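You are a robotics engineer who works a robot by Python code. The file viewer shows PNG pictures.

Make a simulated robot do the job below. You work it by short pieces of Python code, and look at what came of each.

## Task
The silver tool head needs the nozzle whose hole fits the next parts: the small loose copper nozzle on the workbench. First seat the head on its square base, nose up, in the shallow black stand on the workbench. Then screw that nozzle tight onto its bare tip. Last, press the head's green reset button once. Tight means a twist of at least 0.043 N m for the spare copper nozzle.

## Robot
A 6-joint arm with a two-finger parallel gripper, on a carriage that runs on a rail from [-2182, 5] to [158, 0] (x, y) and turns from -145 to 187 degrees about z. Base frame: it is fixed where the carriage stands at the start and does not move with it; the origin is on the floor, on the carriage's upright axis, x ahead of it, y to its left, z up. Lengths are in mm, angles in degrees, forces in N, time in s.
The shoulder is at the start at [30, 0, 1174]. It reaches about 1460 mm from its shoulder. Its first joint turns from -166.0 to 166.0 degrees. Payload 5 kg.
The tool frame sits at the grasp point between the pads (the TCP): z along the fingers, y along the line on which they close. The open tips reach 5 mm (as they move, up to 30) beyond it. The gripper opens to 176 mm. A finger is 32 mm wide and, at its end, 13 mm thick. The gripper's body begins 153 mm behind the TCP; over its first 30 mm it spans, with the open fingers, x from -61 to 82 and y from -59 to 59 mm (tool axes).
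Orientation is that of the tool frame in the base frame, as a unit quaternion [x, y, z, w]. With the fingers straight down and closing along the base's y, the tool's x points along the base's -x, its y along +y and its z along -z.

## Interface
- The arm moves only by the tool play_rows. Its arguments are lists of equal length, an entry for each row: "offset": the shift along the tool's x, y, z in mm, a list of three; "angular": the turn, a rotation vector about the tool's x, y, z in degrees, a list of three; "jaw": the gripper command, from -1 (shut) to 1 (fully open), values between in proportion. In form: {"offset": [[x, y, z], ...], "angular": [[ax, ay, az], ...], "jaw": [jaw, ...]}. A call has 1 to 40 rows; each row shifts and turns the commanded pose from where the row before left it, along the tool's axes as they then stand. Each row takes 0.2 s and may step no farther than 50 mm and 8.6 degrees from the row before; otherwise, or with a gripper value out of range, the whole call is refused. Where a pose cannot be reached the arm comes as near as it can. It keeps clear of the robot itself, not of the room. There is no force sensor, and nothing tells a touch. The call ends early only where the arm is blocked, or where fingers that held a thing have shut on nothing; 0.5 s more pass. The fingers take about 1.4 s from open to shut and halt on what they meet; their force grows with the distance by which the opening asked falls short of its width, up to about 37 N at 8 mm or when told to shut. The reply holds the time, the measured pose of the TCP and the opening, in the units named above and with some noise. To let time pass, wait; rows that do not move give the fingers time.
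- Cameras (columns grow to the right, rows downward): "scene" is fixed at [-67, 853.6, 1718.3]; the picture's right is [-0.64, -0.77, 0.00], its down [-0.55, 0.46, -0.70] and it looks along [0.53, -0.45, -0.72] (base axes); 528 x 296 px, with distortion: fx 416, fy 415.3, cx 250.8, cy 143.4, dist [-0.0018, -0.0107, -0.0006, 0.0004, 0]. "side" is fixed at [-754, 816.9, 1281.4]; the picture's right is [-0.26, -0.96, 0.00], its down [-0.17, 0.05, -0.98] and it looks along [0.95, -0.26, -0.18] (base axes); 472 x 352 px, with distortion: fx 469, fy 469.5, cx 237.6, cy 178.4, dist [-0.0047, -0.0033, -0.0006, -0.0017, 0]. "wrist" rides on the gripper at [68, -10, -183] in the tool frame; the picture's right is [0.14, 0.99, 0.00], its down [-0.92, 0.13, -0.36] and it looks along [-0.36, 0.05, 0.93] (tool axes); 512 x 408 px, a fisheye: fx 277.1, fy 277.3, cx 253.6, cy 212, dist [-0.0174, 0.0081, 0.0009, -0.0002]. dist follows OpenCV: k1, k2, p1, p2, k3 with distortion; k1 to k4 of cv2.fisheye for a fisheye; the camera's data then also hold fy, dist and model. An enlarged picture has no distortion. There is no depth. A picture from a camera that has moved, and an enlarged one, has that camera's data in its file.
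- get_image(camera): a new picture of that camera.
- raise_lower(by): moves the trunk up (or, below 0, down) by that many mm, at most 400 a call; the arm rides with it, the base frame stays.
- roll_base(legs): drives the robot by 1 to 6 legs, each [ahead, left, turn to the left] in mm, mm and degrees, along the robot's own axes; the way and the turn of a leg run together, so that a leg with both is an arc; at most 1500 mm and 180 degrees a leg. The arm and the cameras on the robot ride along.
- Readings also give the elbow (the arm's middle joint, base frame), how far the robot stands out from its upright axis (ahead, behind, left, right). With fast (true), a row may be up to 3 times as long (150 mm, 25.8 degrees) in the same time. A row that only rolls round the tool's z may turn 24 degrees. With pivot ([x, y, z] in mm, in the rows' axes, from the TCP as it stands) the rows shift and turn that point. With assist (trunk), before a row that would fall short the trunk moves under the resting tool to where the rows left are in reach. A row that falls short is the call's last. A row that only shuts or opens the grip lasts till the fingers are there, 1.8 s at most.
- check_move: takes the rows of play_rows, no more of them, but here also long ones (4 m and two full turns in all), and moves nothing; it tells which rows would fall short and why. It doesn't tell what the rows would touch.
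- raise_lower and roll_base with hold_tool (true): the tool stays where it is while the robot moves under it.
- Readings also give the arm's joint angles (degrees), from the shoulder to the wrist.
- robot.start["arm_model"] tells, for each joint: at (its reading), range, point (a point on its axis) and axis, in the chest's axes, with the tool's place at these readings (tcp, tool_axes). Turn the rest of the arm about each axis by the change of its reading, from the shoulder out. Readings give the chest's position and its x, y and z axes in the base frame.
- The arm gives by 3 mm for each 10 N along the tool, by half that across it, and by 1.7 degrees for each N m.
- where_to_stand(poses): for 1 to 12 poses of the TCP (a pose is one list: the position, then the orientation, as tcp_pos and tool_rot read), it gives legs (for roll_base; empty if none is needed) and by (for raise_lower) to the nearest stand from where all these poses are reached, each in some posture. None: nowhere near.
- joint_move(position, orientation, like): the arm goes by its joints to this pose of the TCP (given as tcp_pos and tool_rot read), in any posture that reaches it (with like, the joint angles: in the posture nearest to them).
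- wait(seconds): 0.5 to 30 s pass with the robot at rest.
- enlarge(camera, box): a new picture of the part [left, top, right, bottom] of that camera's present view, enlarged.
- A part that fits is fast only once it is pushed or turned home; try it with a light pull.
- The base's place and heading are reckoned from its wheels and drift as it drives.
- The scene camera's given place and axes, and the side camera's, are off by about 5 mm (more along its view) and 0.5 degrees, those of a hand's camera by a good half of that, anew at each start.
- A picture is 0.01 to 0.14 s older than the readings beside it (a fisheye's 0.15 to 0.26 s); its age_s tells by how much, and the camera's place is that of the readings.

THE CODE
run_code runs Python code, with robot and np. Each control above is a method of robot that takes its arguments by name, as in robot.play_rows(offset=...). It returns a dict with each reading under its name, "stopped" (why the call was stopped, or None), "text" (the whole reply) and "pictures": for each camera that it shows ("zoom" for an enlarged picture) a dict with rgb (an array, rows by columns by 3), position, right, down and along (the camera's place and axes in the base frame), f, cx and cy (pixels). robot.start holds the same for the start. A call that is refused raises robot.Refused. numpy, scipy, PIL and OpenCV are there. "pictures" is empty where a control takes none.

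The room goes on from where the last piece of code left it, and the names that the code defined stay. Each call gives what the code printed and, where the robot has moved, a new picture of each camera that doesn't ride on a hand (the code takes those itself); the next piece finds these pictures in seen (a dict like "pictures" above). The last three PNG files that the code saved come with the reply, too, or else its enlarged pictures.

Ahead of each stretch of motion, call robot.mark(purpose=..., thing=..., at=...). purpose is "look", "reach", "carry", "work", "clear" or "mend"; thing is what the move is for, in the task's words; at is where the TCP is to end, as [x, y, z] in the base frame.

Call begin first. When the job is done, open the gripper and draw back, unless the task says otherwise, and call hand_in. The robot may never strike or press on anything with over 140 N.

Request:
begin()

```text
The code runs in /workdir/runs/start0.
time_s: 0.0
tcp_pos: [584.8, 504.6, 1191.5]
tool_rot: [0.0, 1.0, 0.0, 0.0]
grip_width: 176.0
joint angles: [-42.3, 26.2, 0.0, 96.0, 0.0, 57.8, 42.3]
elbow: [271.5, 218.6, 1737.8]
trunk travel left (down, up): [-141.0, 209.0]
robot x, y, heading: [0.4, -5.4, -0.1]
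stands out: [654.0, 2413.0, 624.0, 247.0]
chest position: [0.2, -0.4, 1175.0]
chest axes: [[1.0, 0.0, 0.0], [0.0, 1.0, 0.0], [0.0, 0.0, 1.0]]
at 0 s; pictures: scene, side
```

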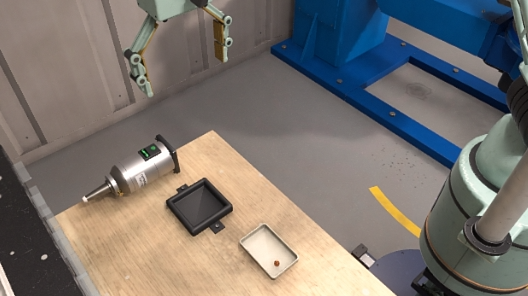

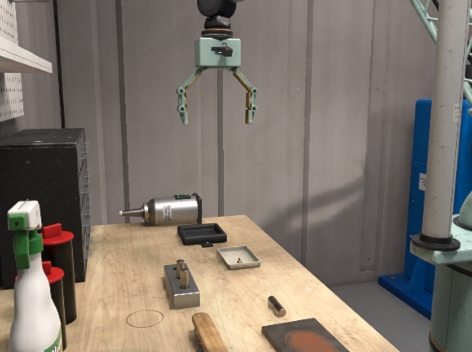

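```python
import json
print(robot.start.keys())
print(robot.start['text'] if 'text' in robot.start else '')
print(robot.start['arm_model'])
for k,v in robot.start['pictures'].items():
    print(k,{a:b for a,b in v.items() if a!='rgb'})
from PIL import Image
r=robot.get_image(camera='wrist')
print(r['text'])
w=r['pictures']['wrist']
print({a:b for a,b in w.items() if a!='rgb'})
Image.fromarray(w['rgb']).resize((1024,816),Image.LANCZOS).save('w0.png')
z=robot.enlarge(camera='scene',box=[70,120,200,220])
print({a:b for a,b in z['pictures']['zoom'].items() if a!='rgb'}, z['pictures']['zoom']['rgb'].shape)
Image.fromarray(z['pictures']['zoom']['rgb']).save('z0.png')
z1=robot.enlarge(camera='side',box=[110,180,240,260])
Image.fromarray(z1['pictures']['zoom']['rgb']).save('z1.png')
```

```text
dict_keys(['stopped', 'text', 'time_s', 'tcp_pos', 'tool_rot', 'grip_width', 'joint angles', 'elbow', 'trunk travel left (down, up)', 'robot x, y, heading', 'stands out', 'chest position', 'chest axes', 'pictures', 'arm_model'])
time_s: 0.0
tcp_pos: [584.8, 504.6, 1191.5]
tool_rot: [0.0, 1.0, 0.0, 0.0]
grip_width: 176.0
joint angles: [-42.3, 26.2, 0.0, 96.0, 0.0, 57.8, 42.3]
elbow: [271.5, 218.6, 1737.8]
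trunk travel left (down, up): [-141.0, 209.0]
robot x, y, heading: [0.4, -5.4, -0.1]
stands out: [654.0, 2413.0, 624.0, 247.0]
chest position: [0.2, -0.4, 1175.0]
chest axes: [[1.0, 0.0, 0.0], [0.0, 1.0, 0.0], [0.0, 0.0, 1.0]]
{'at': [-42.26, 26.17, 0.0, 96.0, 0.0, 57.83, 42.26], 'range': [[-164.0, 164.0], [-84.0, 118.0], [0.0, 0.0], [2.0, 147.0], [-164.0, 164.0], [-115.0, 115.0], [-172.0, 172.0]], 'point': [[30.0, 0.0, -178.0], [30.0, 0.0, 0.0], [93.6, 57.8, 174.9], [271.9, 219.8, 563.2], [383.9, 321.6, 521.1], [584.3, 503.7, 350.8], [584.3, 503.7, 280.8]], 'axis': [[0.0, 0.0, -1.0], [-0.6725, 0.7401, 0.0], [0.0, 0.0, 0.0], [-0.6725, 0.7401, 0.0], [0.6265, 0.5692, -0.5325], [-0.6725, 0.7401, 0.0], [0.0001, 0.0, -1.0]], 'slides': [False, False, False, False, False, False, False], 'tcp': [584.4, 503.7, 17.8], 'tool_axes': [[-1.0, -0.0001, -0.0001], [-0.0001, 1.0, 0.0], [0.0001, 0.0, -1.0]]}
scene {'position': array([ -67. ,  853.6, 1718.3]), 'right': array([-0.6407, -0.7678,  0.    ]), 'down': array([-0.551 ,  0.4598, -0.6964]), 'along': array([ 0.5347, -0.4462, -0.7176]), 'f': 416.0, 'cx': 250.8, 'cy': 143.4, 'fy': 415.3, 'dist': array([-0.0018, -0.0107, -0.0006,  0.0004,  0.    ]), 'model': 'radial', 'age_s': 0.119}
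wrist {'position': array([ 516. ,  494.5, 1374.8]), 'right': array([-1.388e-01,  9.903e-01, -7.000e-04]), 'down': array([0.9232, 0.1297, 0.3619]), 'along': array([ 0.3584,  0.0496, -0.9322]), 'f': 277.1, 'cx': 253.6, 'cy': 212.0, 'fy': 277.3, 'dist': array([-0.0174,  0.0081,  0.0009, -0.0002]), 'model': 'fisheye', 'age_s': 0.234}
side {'position': array([-754. ,  816.9, 1281.4]), 'right': array([-0.2643, -0.9644,  0.    ]), 'down': array([-0.1743,  0.0478, -0.9835]), 'along': array([ 0.9486, -0.2599, -0.1807]), 'f': 469.0, 'cx': 237.6, 'cy': 178.4, 'fy': 469.5, 'dist': array([-0.0047, -0.0033, -0.0006, -0.0017,  0.    ]), 'model': 'radial', 'age_s': 0.123}
taken
{'position': array([ 516. ,  494.5, 1374.8]), 'right': array([-1.388e-01,  9.903e-01, -7.000e-04]), 'down': array([0.9232, 0.1297, 0.3619]), 'along': array([ 0.3584,  0.0496, -0.9322]), 'f': 277.1, 'cx': 253.6, 'cy': 212.0, 'fy': 277.3, 'dist': array([-0.0174,  0.0081,  0.0009, -0.0002]), 'model': 'fisheye', 'age_s': 0.234}
{'position': array([ -67. ,  853.6, 1718.3]), 'right': array([-0.6407, -0.7678,  0.    ]), 'down': array([-0.551 ,  0.4598, -0.6964]), 'along': array([ 0.5347, -0.4462, -0.7176]), 'f': 1227.4, 'cx': 606.1, 'cy': 69.1, 'age_s': 0.119} (296, 528, 3)
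at 0 s; pictures: w0.png, z0.png, z1.png
```

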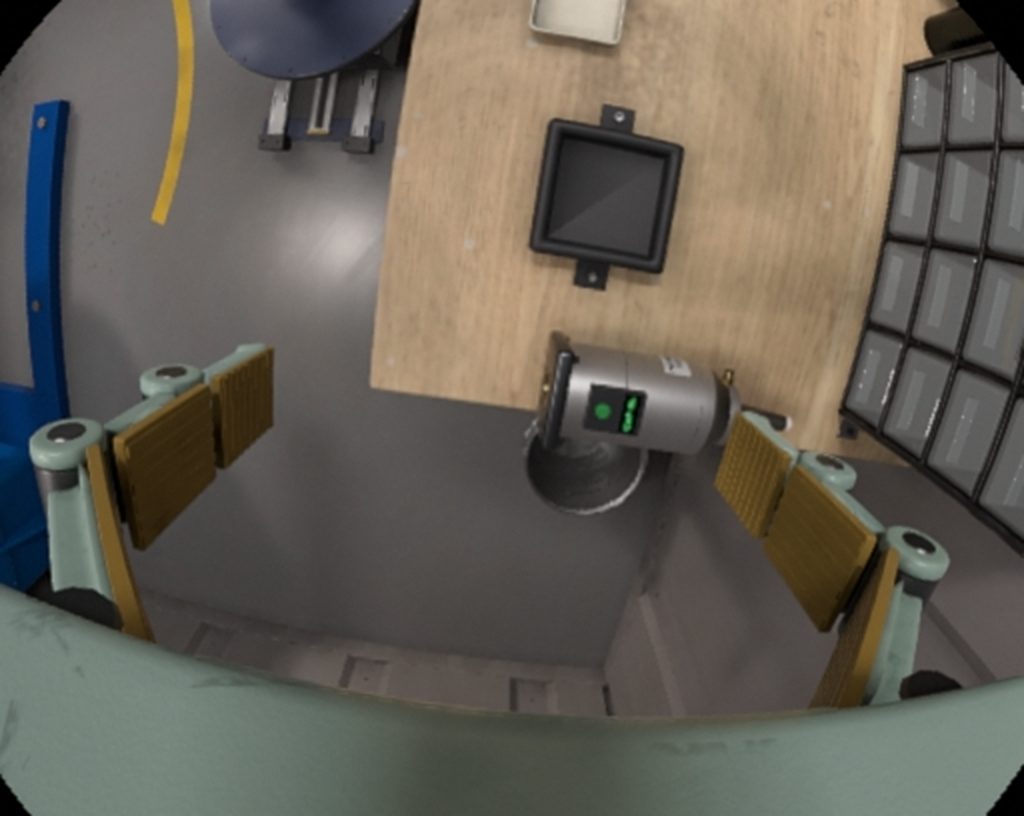

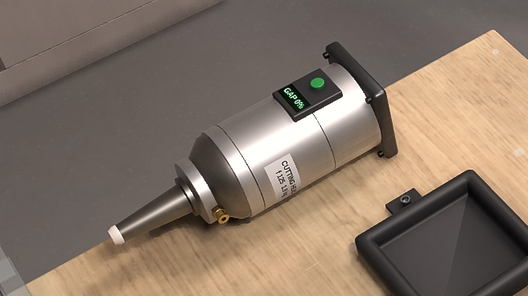

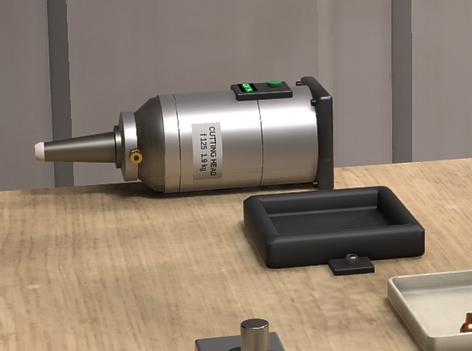

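```python
from scipy.spatial.transform import Rotation as R
import cv2
def zoom(cam,box,name=None,scale=2):
    z=robot.enlarge(camera=cam,box=box)['pictures']['zoom']
    if name:
        im=Image.fromarray(z['rgb']); im.resize((im.width*scale,im.height*scale),Image.LANCZOS).save(name)
    return z
zn=zoom('scene',[232,215,320,285],'a.png')
zn2=zoom('side',[205,232,275,284],'b.png')
zw=zoom('wrist',[250,140,410,260],'c.png')
for z in (zn,zn2,zw): print({a:b for a,b in z.items() if a!='rgb'}, z['rgb'].shape)
```

```text
{'position': array([ -67. ,  853.6, 1718.3]), 'right': array([-0.6407, -0.7678,  0.    ]), 'down': array([-0.551 ,  0.4598, -0.6964]), 'along': array([ 0.5347, -0.4462, -0.7176]), 'f': 1753.7, 'cx': 157.7, 'cy': -302.4, 'age_s': 0.119} (296, 528, 3)
{'position': array([-754. ,  816.9, 1281.4]), 'right': array([-0.2643, -0.9644,  0.    ]), 'down': array([-0.1743,  0.0478, -0.9835]), 'along': array([ 0.9486, -0.2599, -0.1807]), 'f': 3159.4, 'cx': 219.4, 'cy': -360.6, 'age_s': 0.123} (351, 472, 3)
{'position': array([ 516. ,  494.5, 1374.8]), 'right': array([-1.388e-01,  9.903e-01, -7.000e-04]), 'down': array([0.9232, 0.1297, 0.3619]), 'along': array([ 0.3584,  0.0496, -0.9322]), 'f': 765.9, 'cx': 10.0, 'cy': 295.4, 'age_s': 0.234} (512, 512, 3)
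at 0 s; pictures: a.png, b.png, c.png
```

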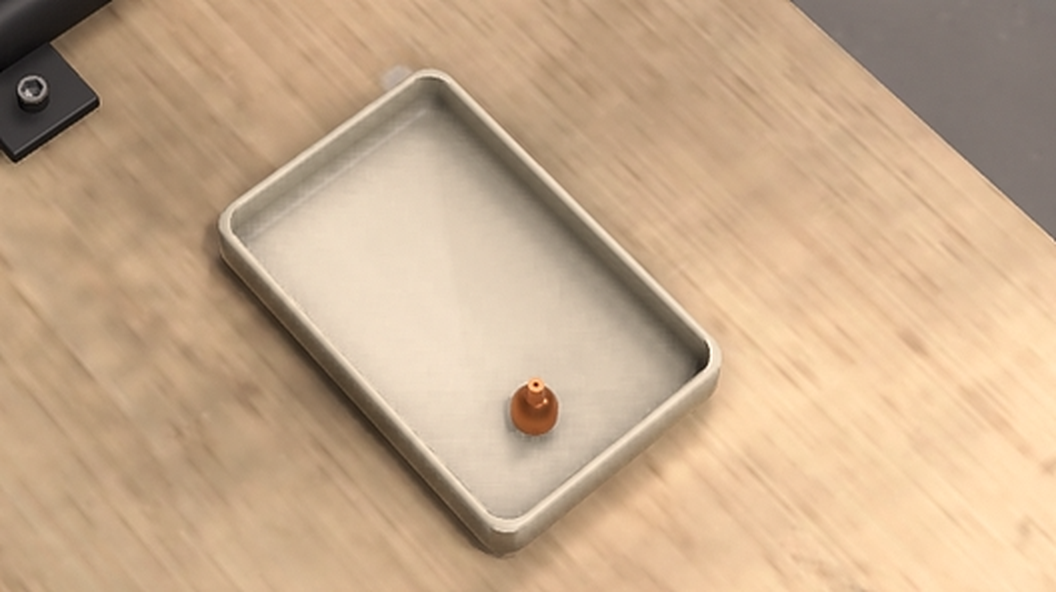

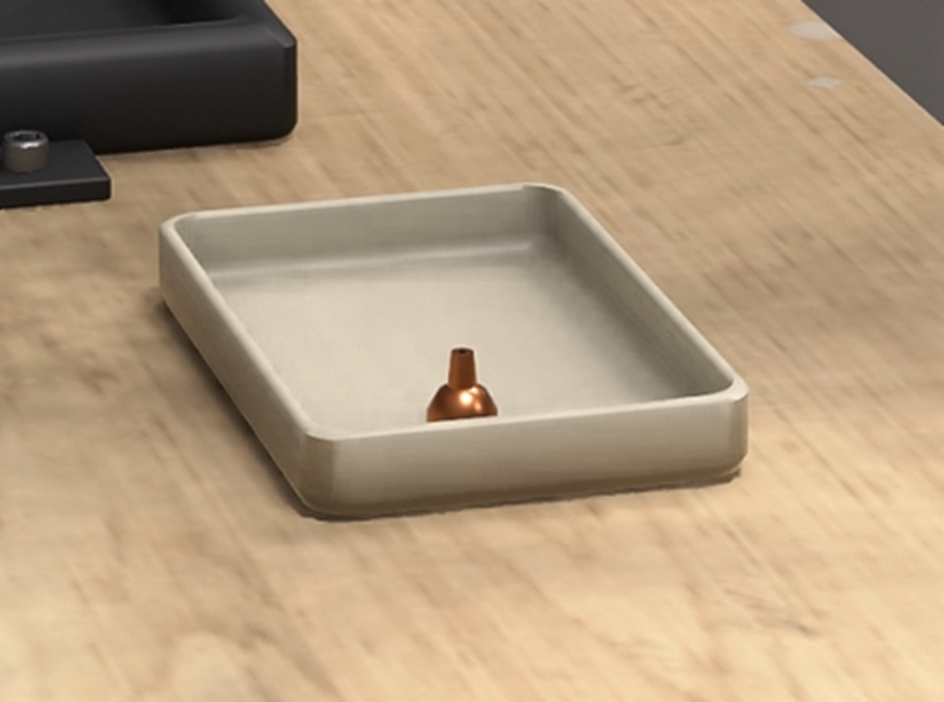

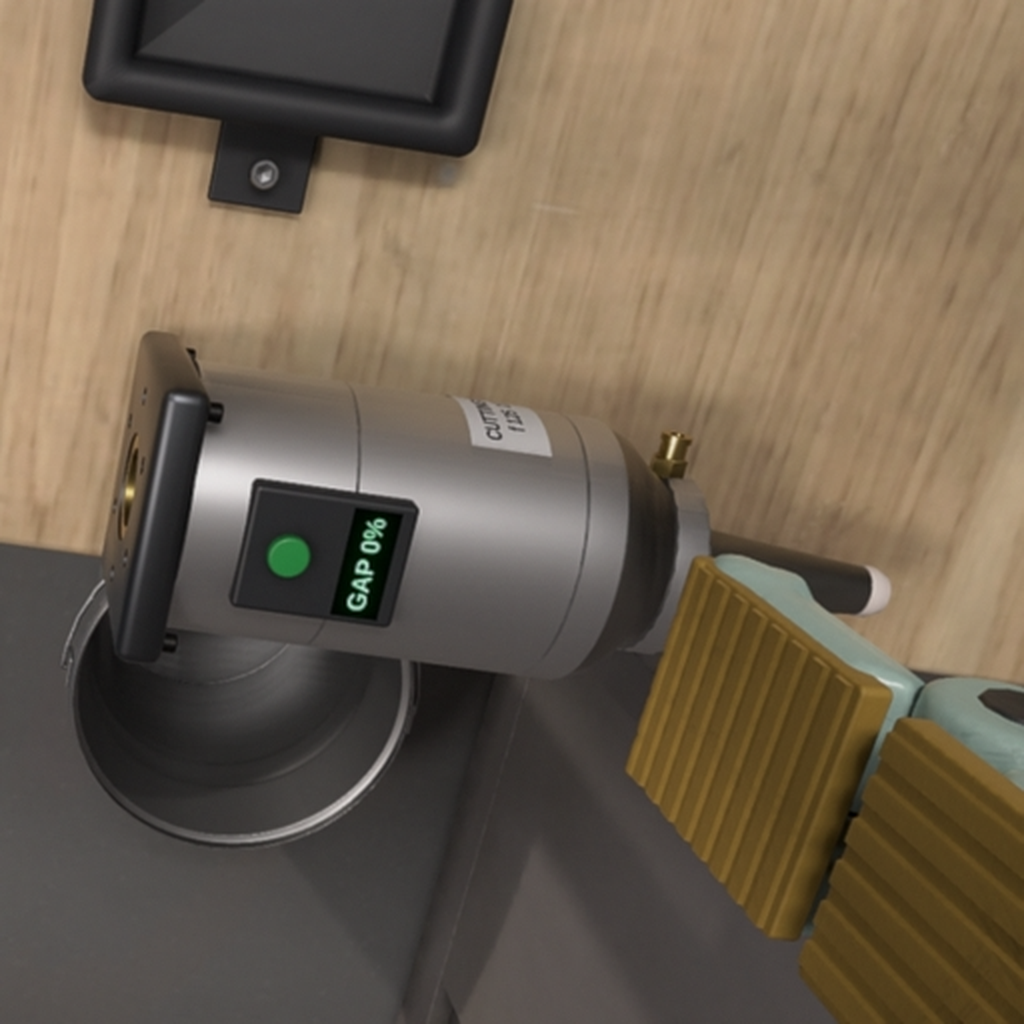

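```python
def ray(p,u,v):
    f=p['f']; fy=p.get('fy',f)
    if p.get('model') is None:
        x=(u-p['cx'])/f; y=(v-p['cy'])/fy
    else:
        K=np.array([[f,0,p['cx']],[0,fy,p['cy']],[0,0,1]])
        pt=np.array([[[u,v]]],float)
        if p['model']=='fisheye': x,y=cv2.fisheye.undistortPoints(pt,K,np.array(p['dist'],float))[0,0]
        else: x,y=cv2.undistortPoints(pt,K,np.array(p['dist'],float))[0,0]
    d=x*np.array(p['right'])+y*np.array(p['down'])+np.array(p['along'])
    return np.array(p['position'],float), d/np.linalg.norm(d)
def proj(p,P):
    q=np.array(P,float)-p['position']
    c=np.array([q@p['right'],q@p['down'],q@p['along']])
    f=p['f']; fy=p.get('fy',f)
    if p.get('model') is None: return np.array([f*c[0]/c[2]+p['cx'],fy*c[1]/c[2]+p['cy']])
    K=np.array([[f,0,p['cx']],[0,fy,p['cy']],[0,0,1]])
    if p['model']=='fisheye': return cv2.fisheye.projectPoints(c.reshape(1,1,3),np.zeros(3),np.zeros(3),K,np.array(p['dist'],float))[0][0,0]
    return cv2.projectPoints(c.reshape(1,3),np.zeros(3),np.zeros(3),K,np.array(p['dist'],float))[0][0,0]
def tri(rays):
    A=np.zeros((3,3)); b=np.zeros(3)
    for o,d in rays:
        M=np.eye(3)-np.outer(d,d); A+=M; b+=M@o
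    P=np.linalg.solve(A,b)
    return P,[round(float(np.linalg.norm(np.cross(P-o,d))),2) for o,d in rays]
def onz(r,z):
    o,d=r; return o+d*(z-o[2])/d[2]
def s2(u,v,s=2): return ((u+0.5)/s-0.5,(v+0.5)/s-0.5)
zs_sc=zoom('scene',[150,175,250,240],'a.png')
zs_si=zoom('side',[165,205,243,263],'b.png')
zs_w=zoom('wrist',[255,45,355,150],'c.png')
```

```text
at 0 s; pictures: a.png, b.png, c.png
```

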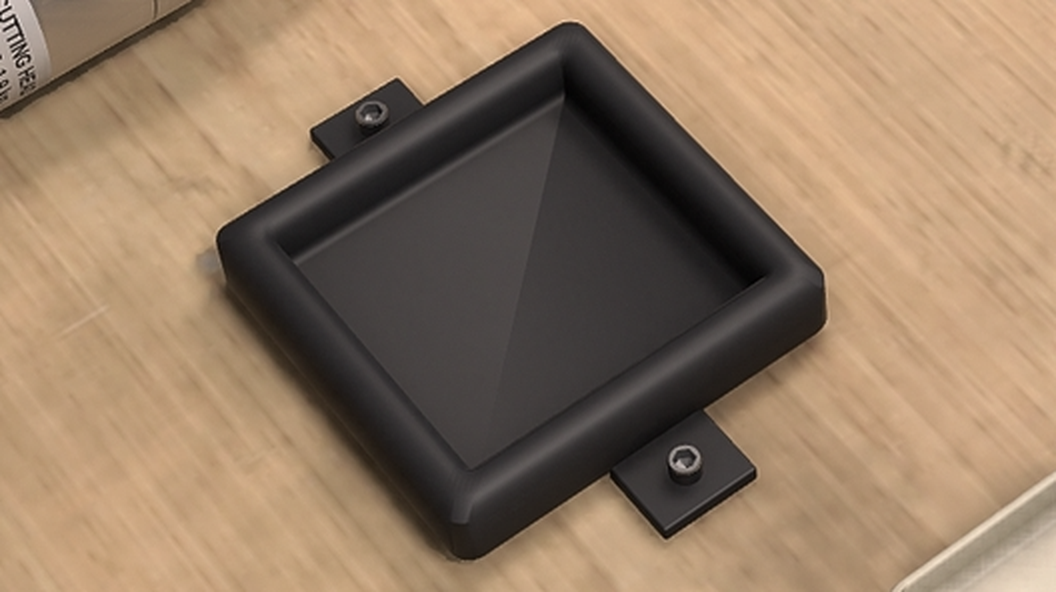

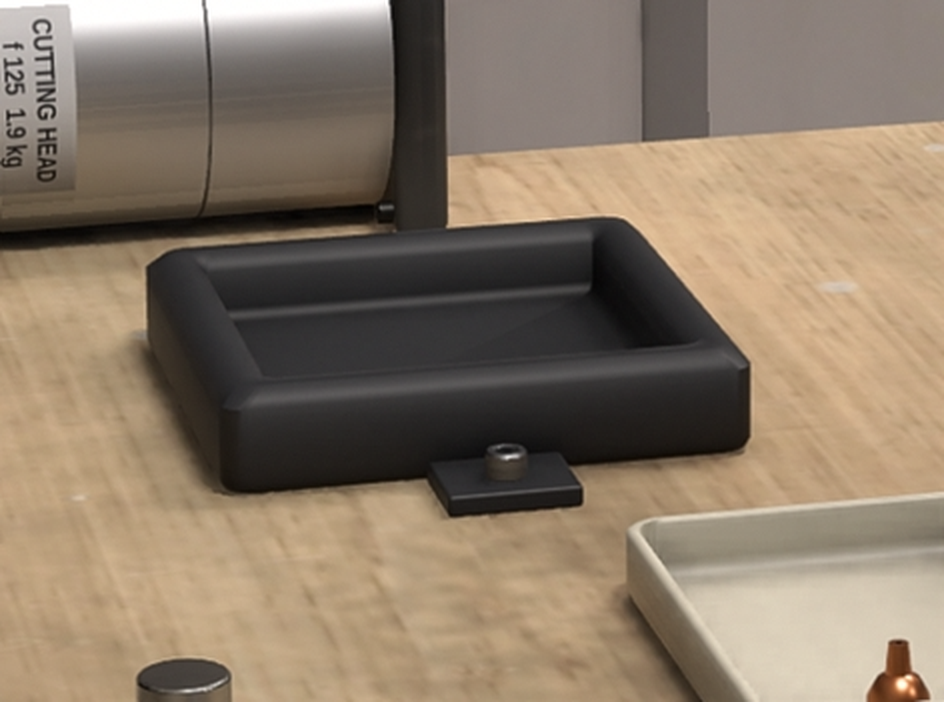

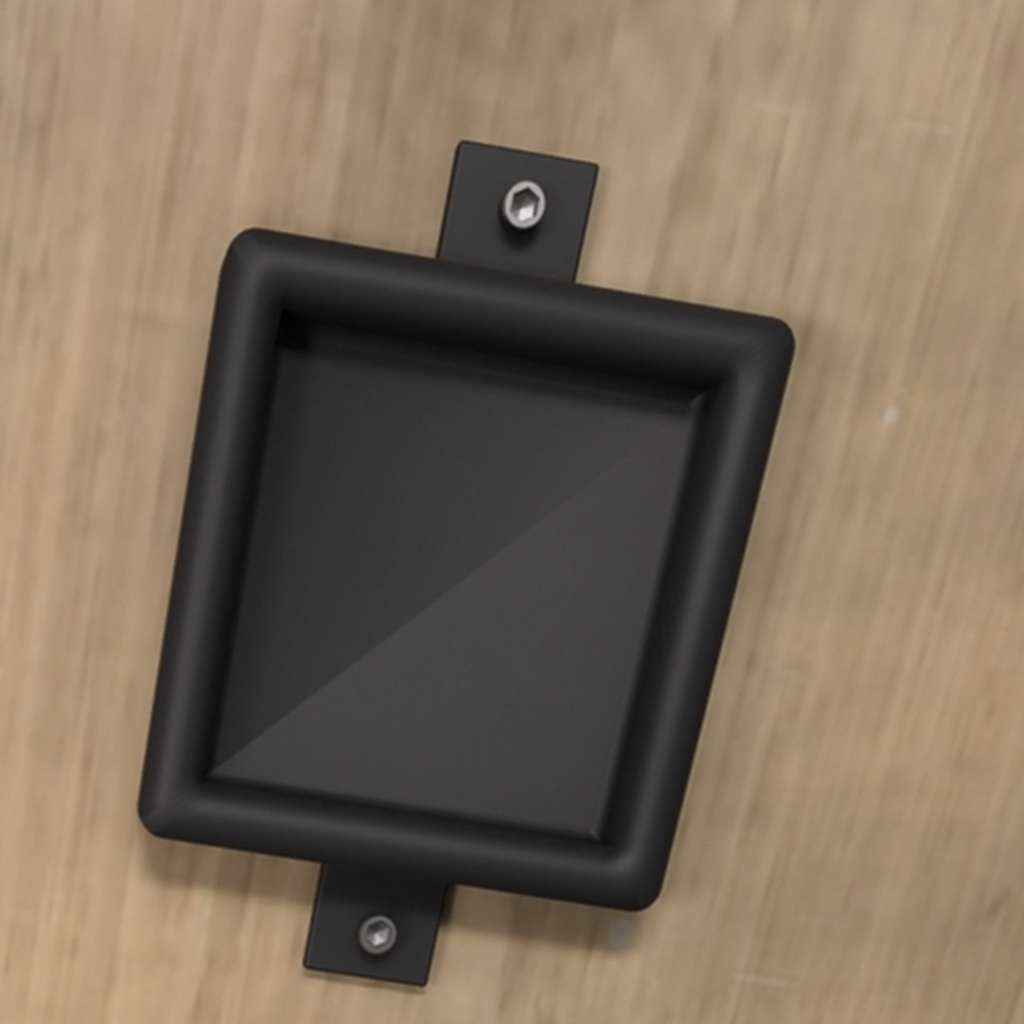

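```python
zh_sc=zoom('scene',[76,128,192,210],'a.png',3)
zh_si=zoom('side',[116,185,212,235],'b.png',3)
zt_w=zoom('wrist',[175,0,335,200],'c.png',2)
print(zh_sc['rgb'].shape,zh_si['rgb'].shape,zt_w['rgb'].shape)
print(tri([ray(zs_sc,*s2(685,459)),ray(zs_si,*s2(506,449)),ray(zs_w,*s2(524,204))]))
print(tri([ray(zs_sc,*s2(371,113)),ray(zs_w,*s2(378,935))]))
print(tri([ray(zn,*s2(536,384)),ray(zn2,*s2(462,351))]))
```

```text
(296, 528, 3) (351, 472, 3) (512, 512, 3)
(array([403.17004197, 576.28470993, 891.82482795]), [10.37, 7.67, 5.32])
(array([552.56861354, 571.29929474, 881.76389628]), [6.9, 6.9])
(array([233.46836571, 536.72935202, 909.1908148 ]), [5.77, 5.77])
at 0 s; pictures: a.png, b.png, c.png
```

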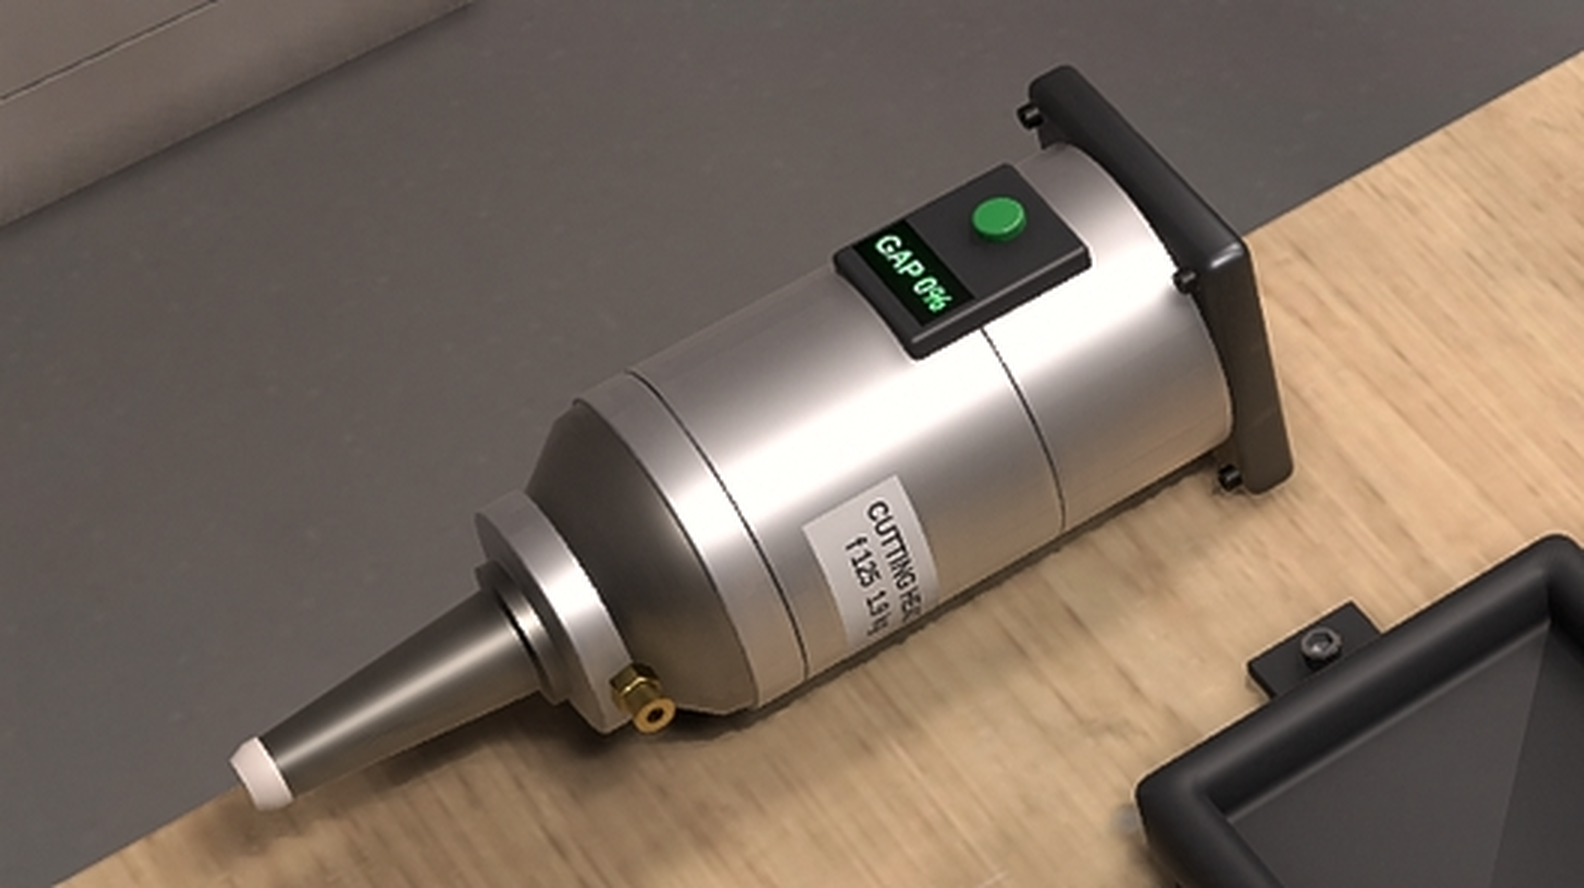

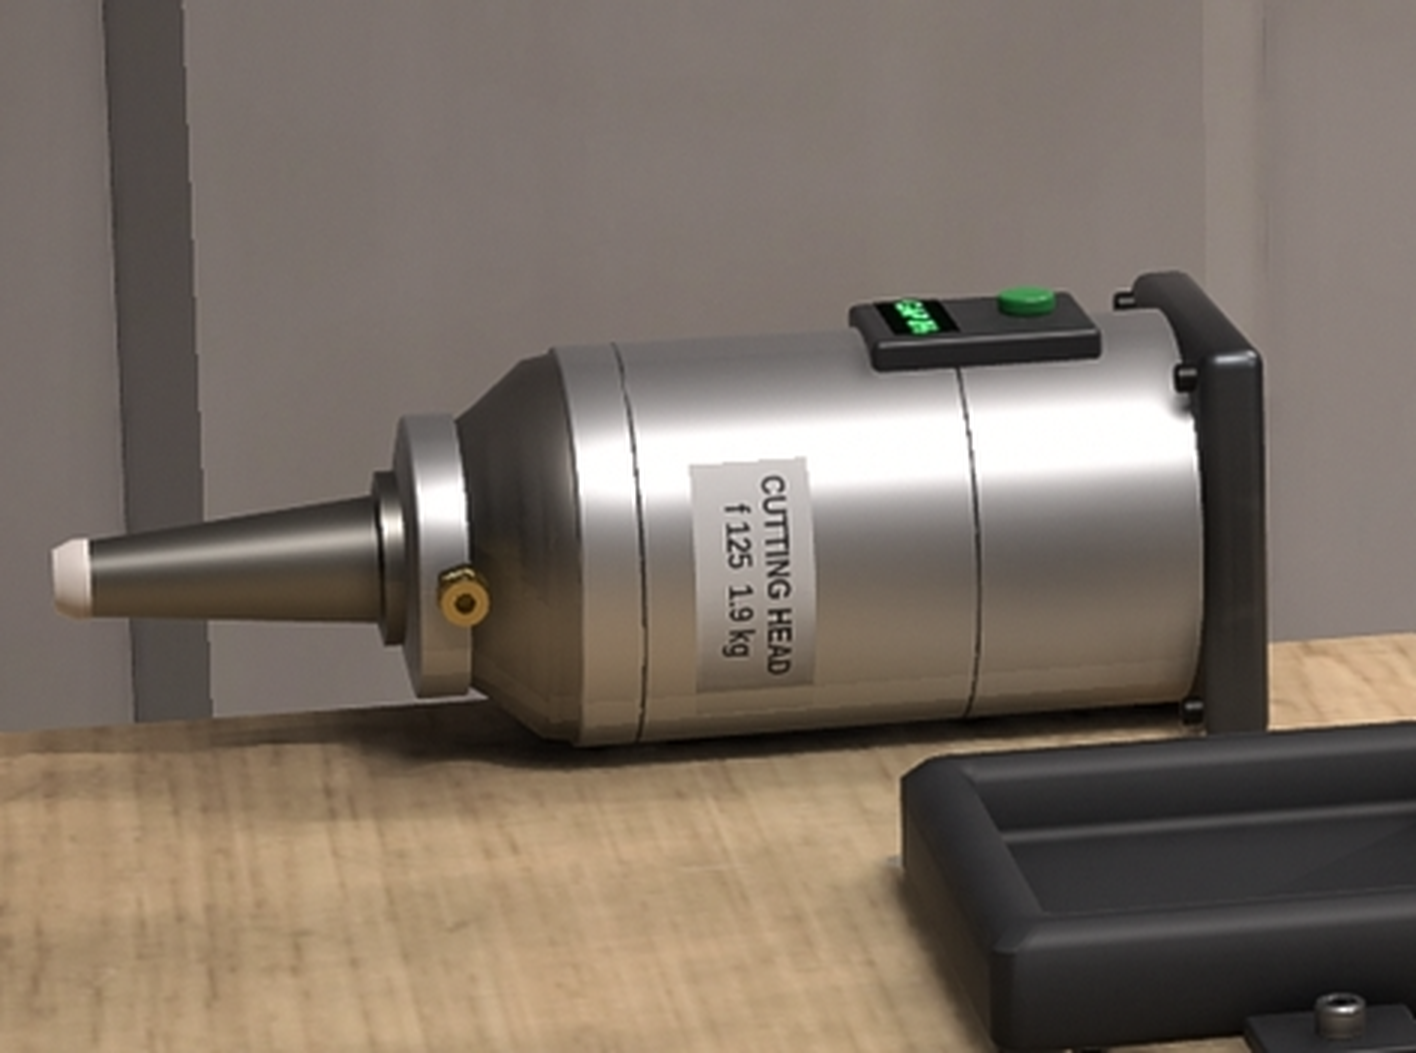

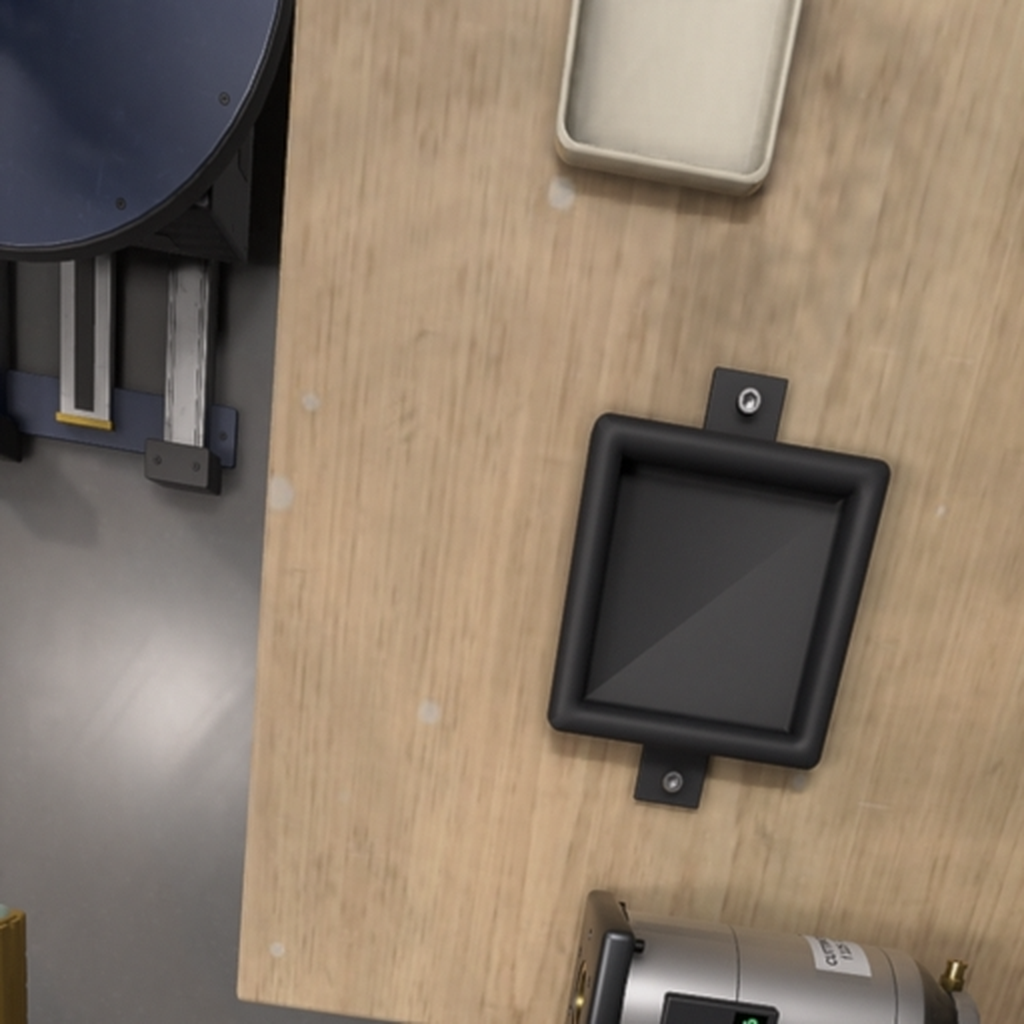

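```python
zt_sc=zoom('scene',[180,120,340,230],'a.png',3)
zt_si=zoom('side',[205,205,305,280],'b.png',3)
zg_si=zoom('side',[160,30,275,130],'c.png',3)
```

```text
at 0 s; pictures: a.png, b.png, c.png
```

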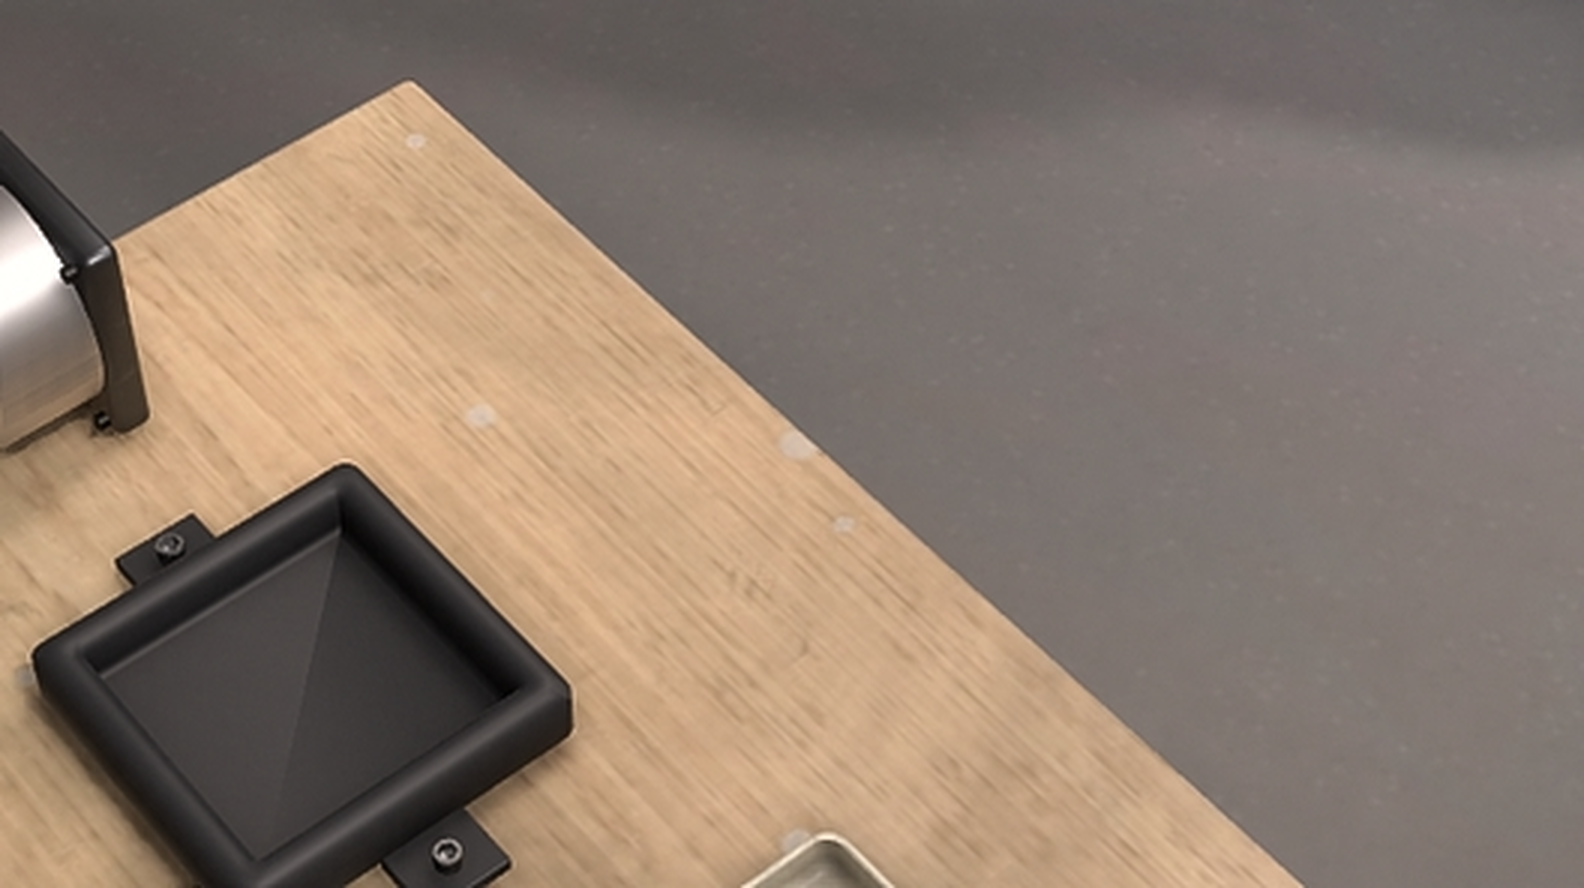

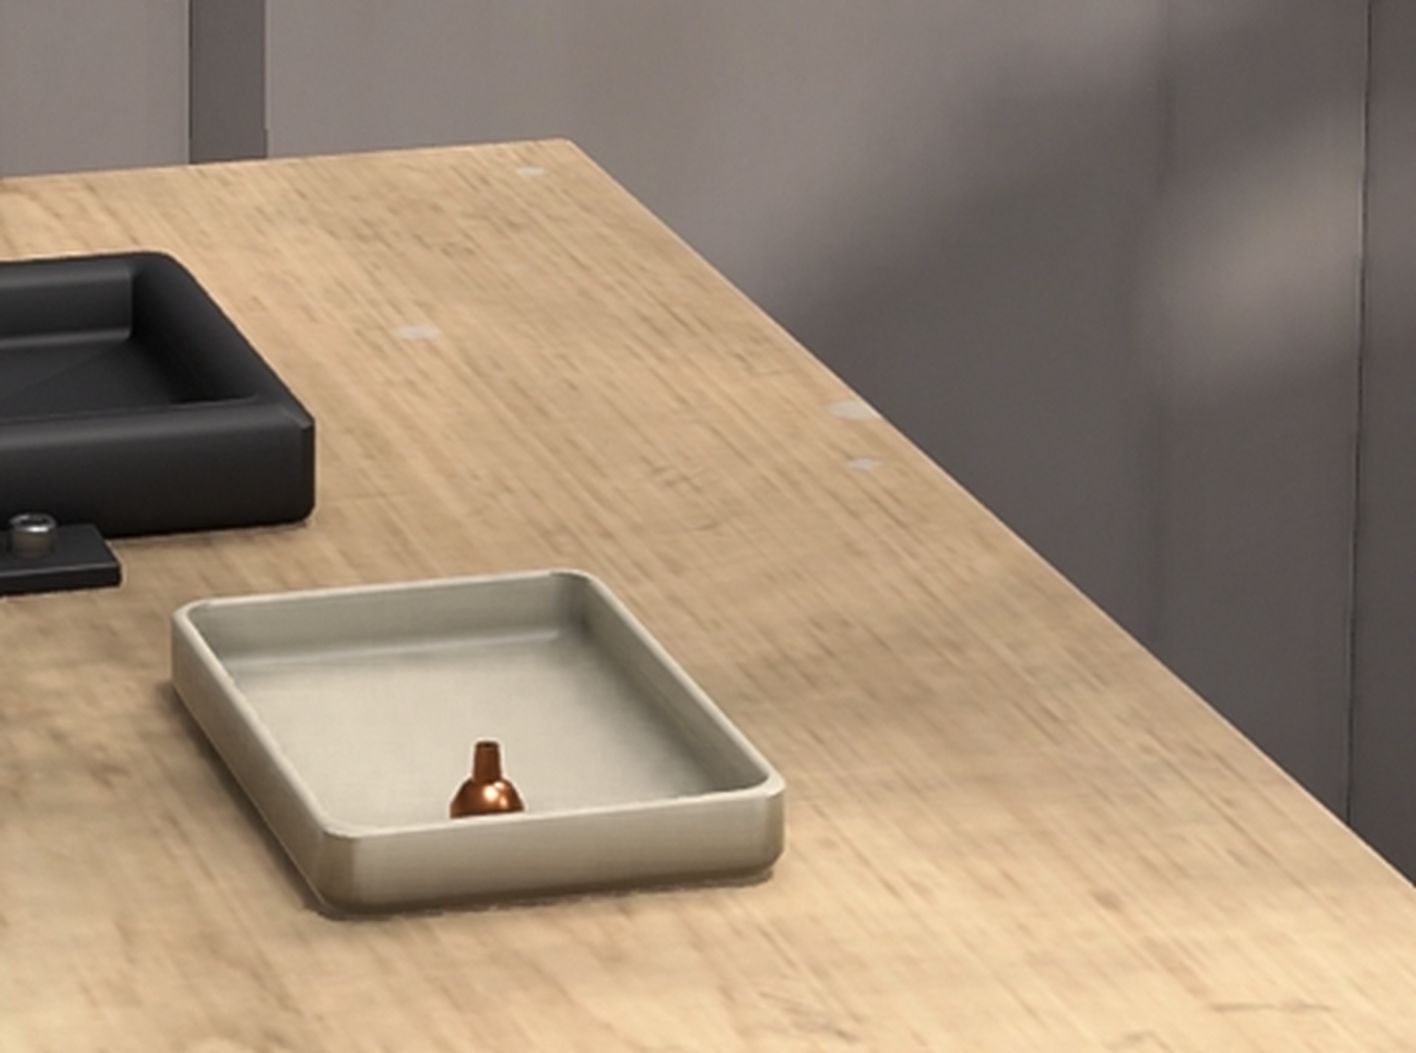

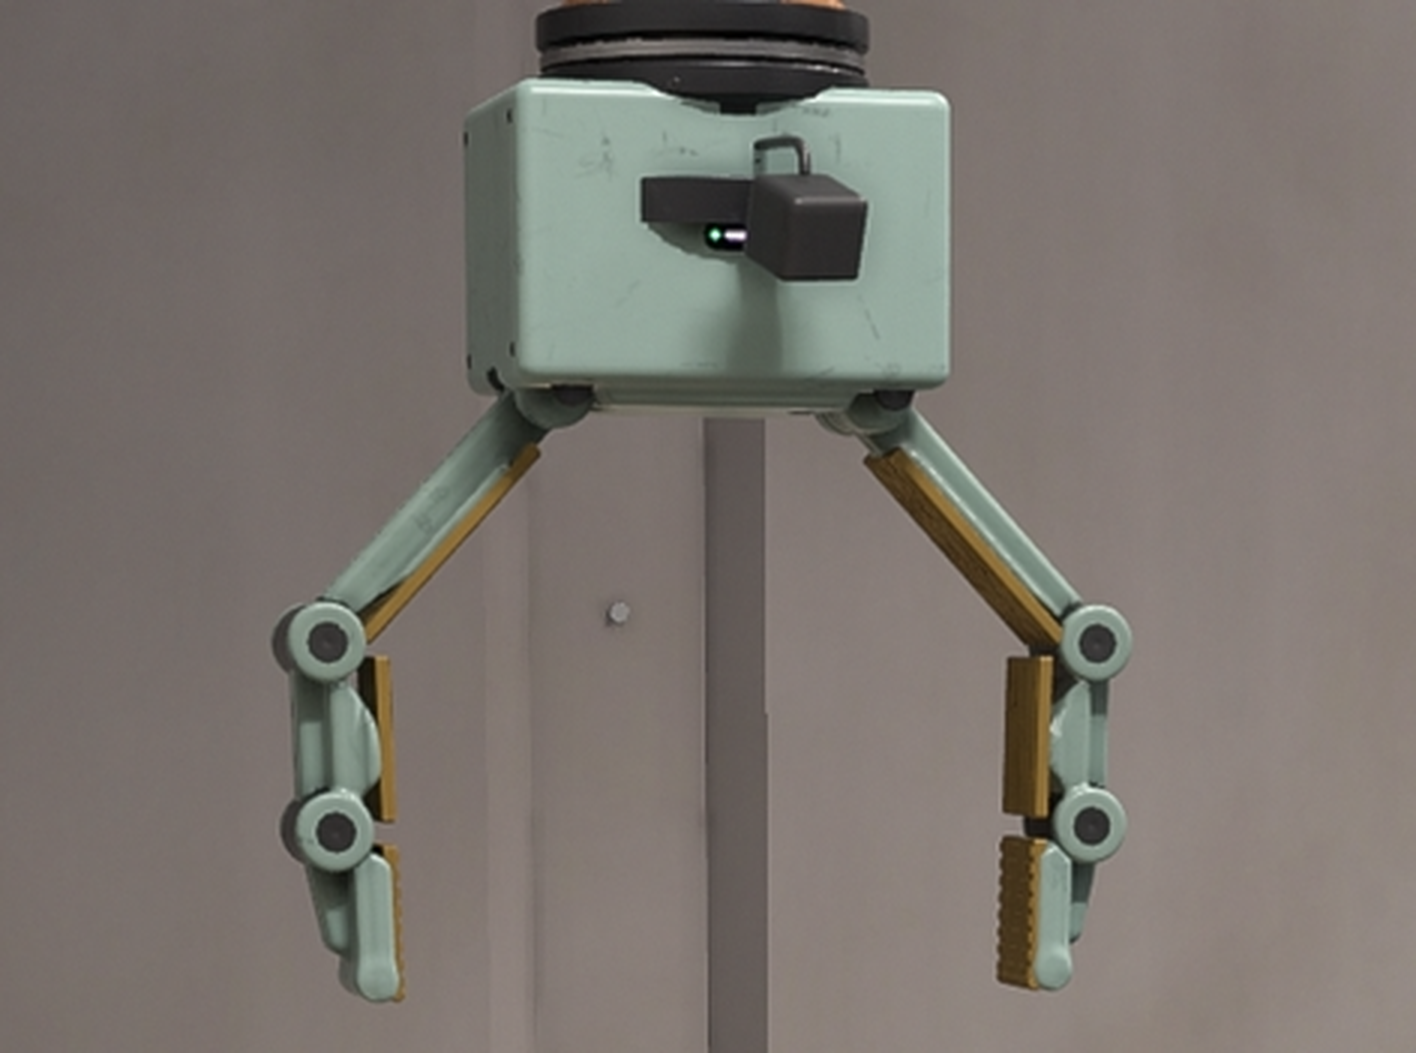

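```python
zg_sc=zoom('scene',[110,0,250,102],'a.png',3)
zg_w1=zoom('wrist',[10,160,150,290],'b.png',2)
zg_w2=zoom('wrist',[345,195,485,325],'c.png',2)
```

```text
at 0 s; pictures: a.png, b.png, c.png
```

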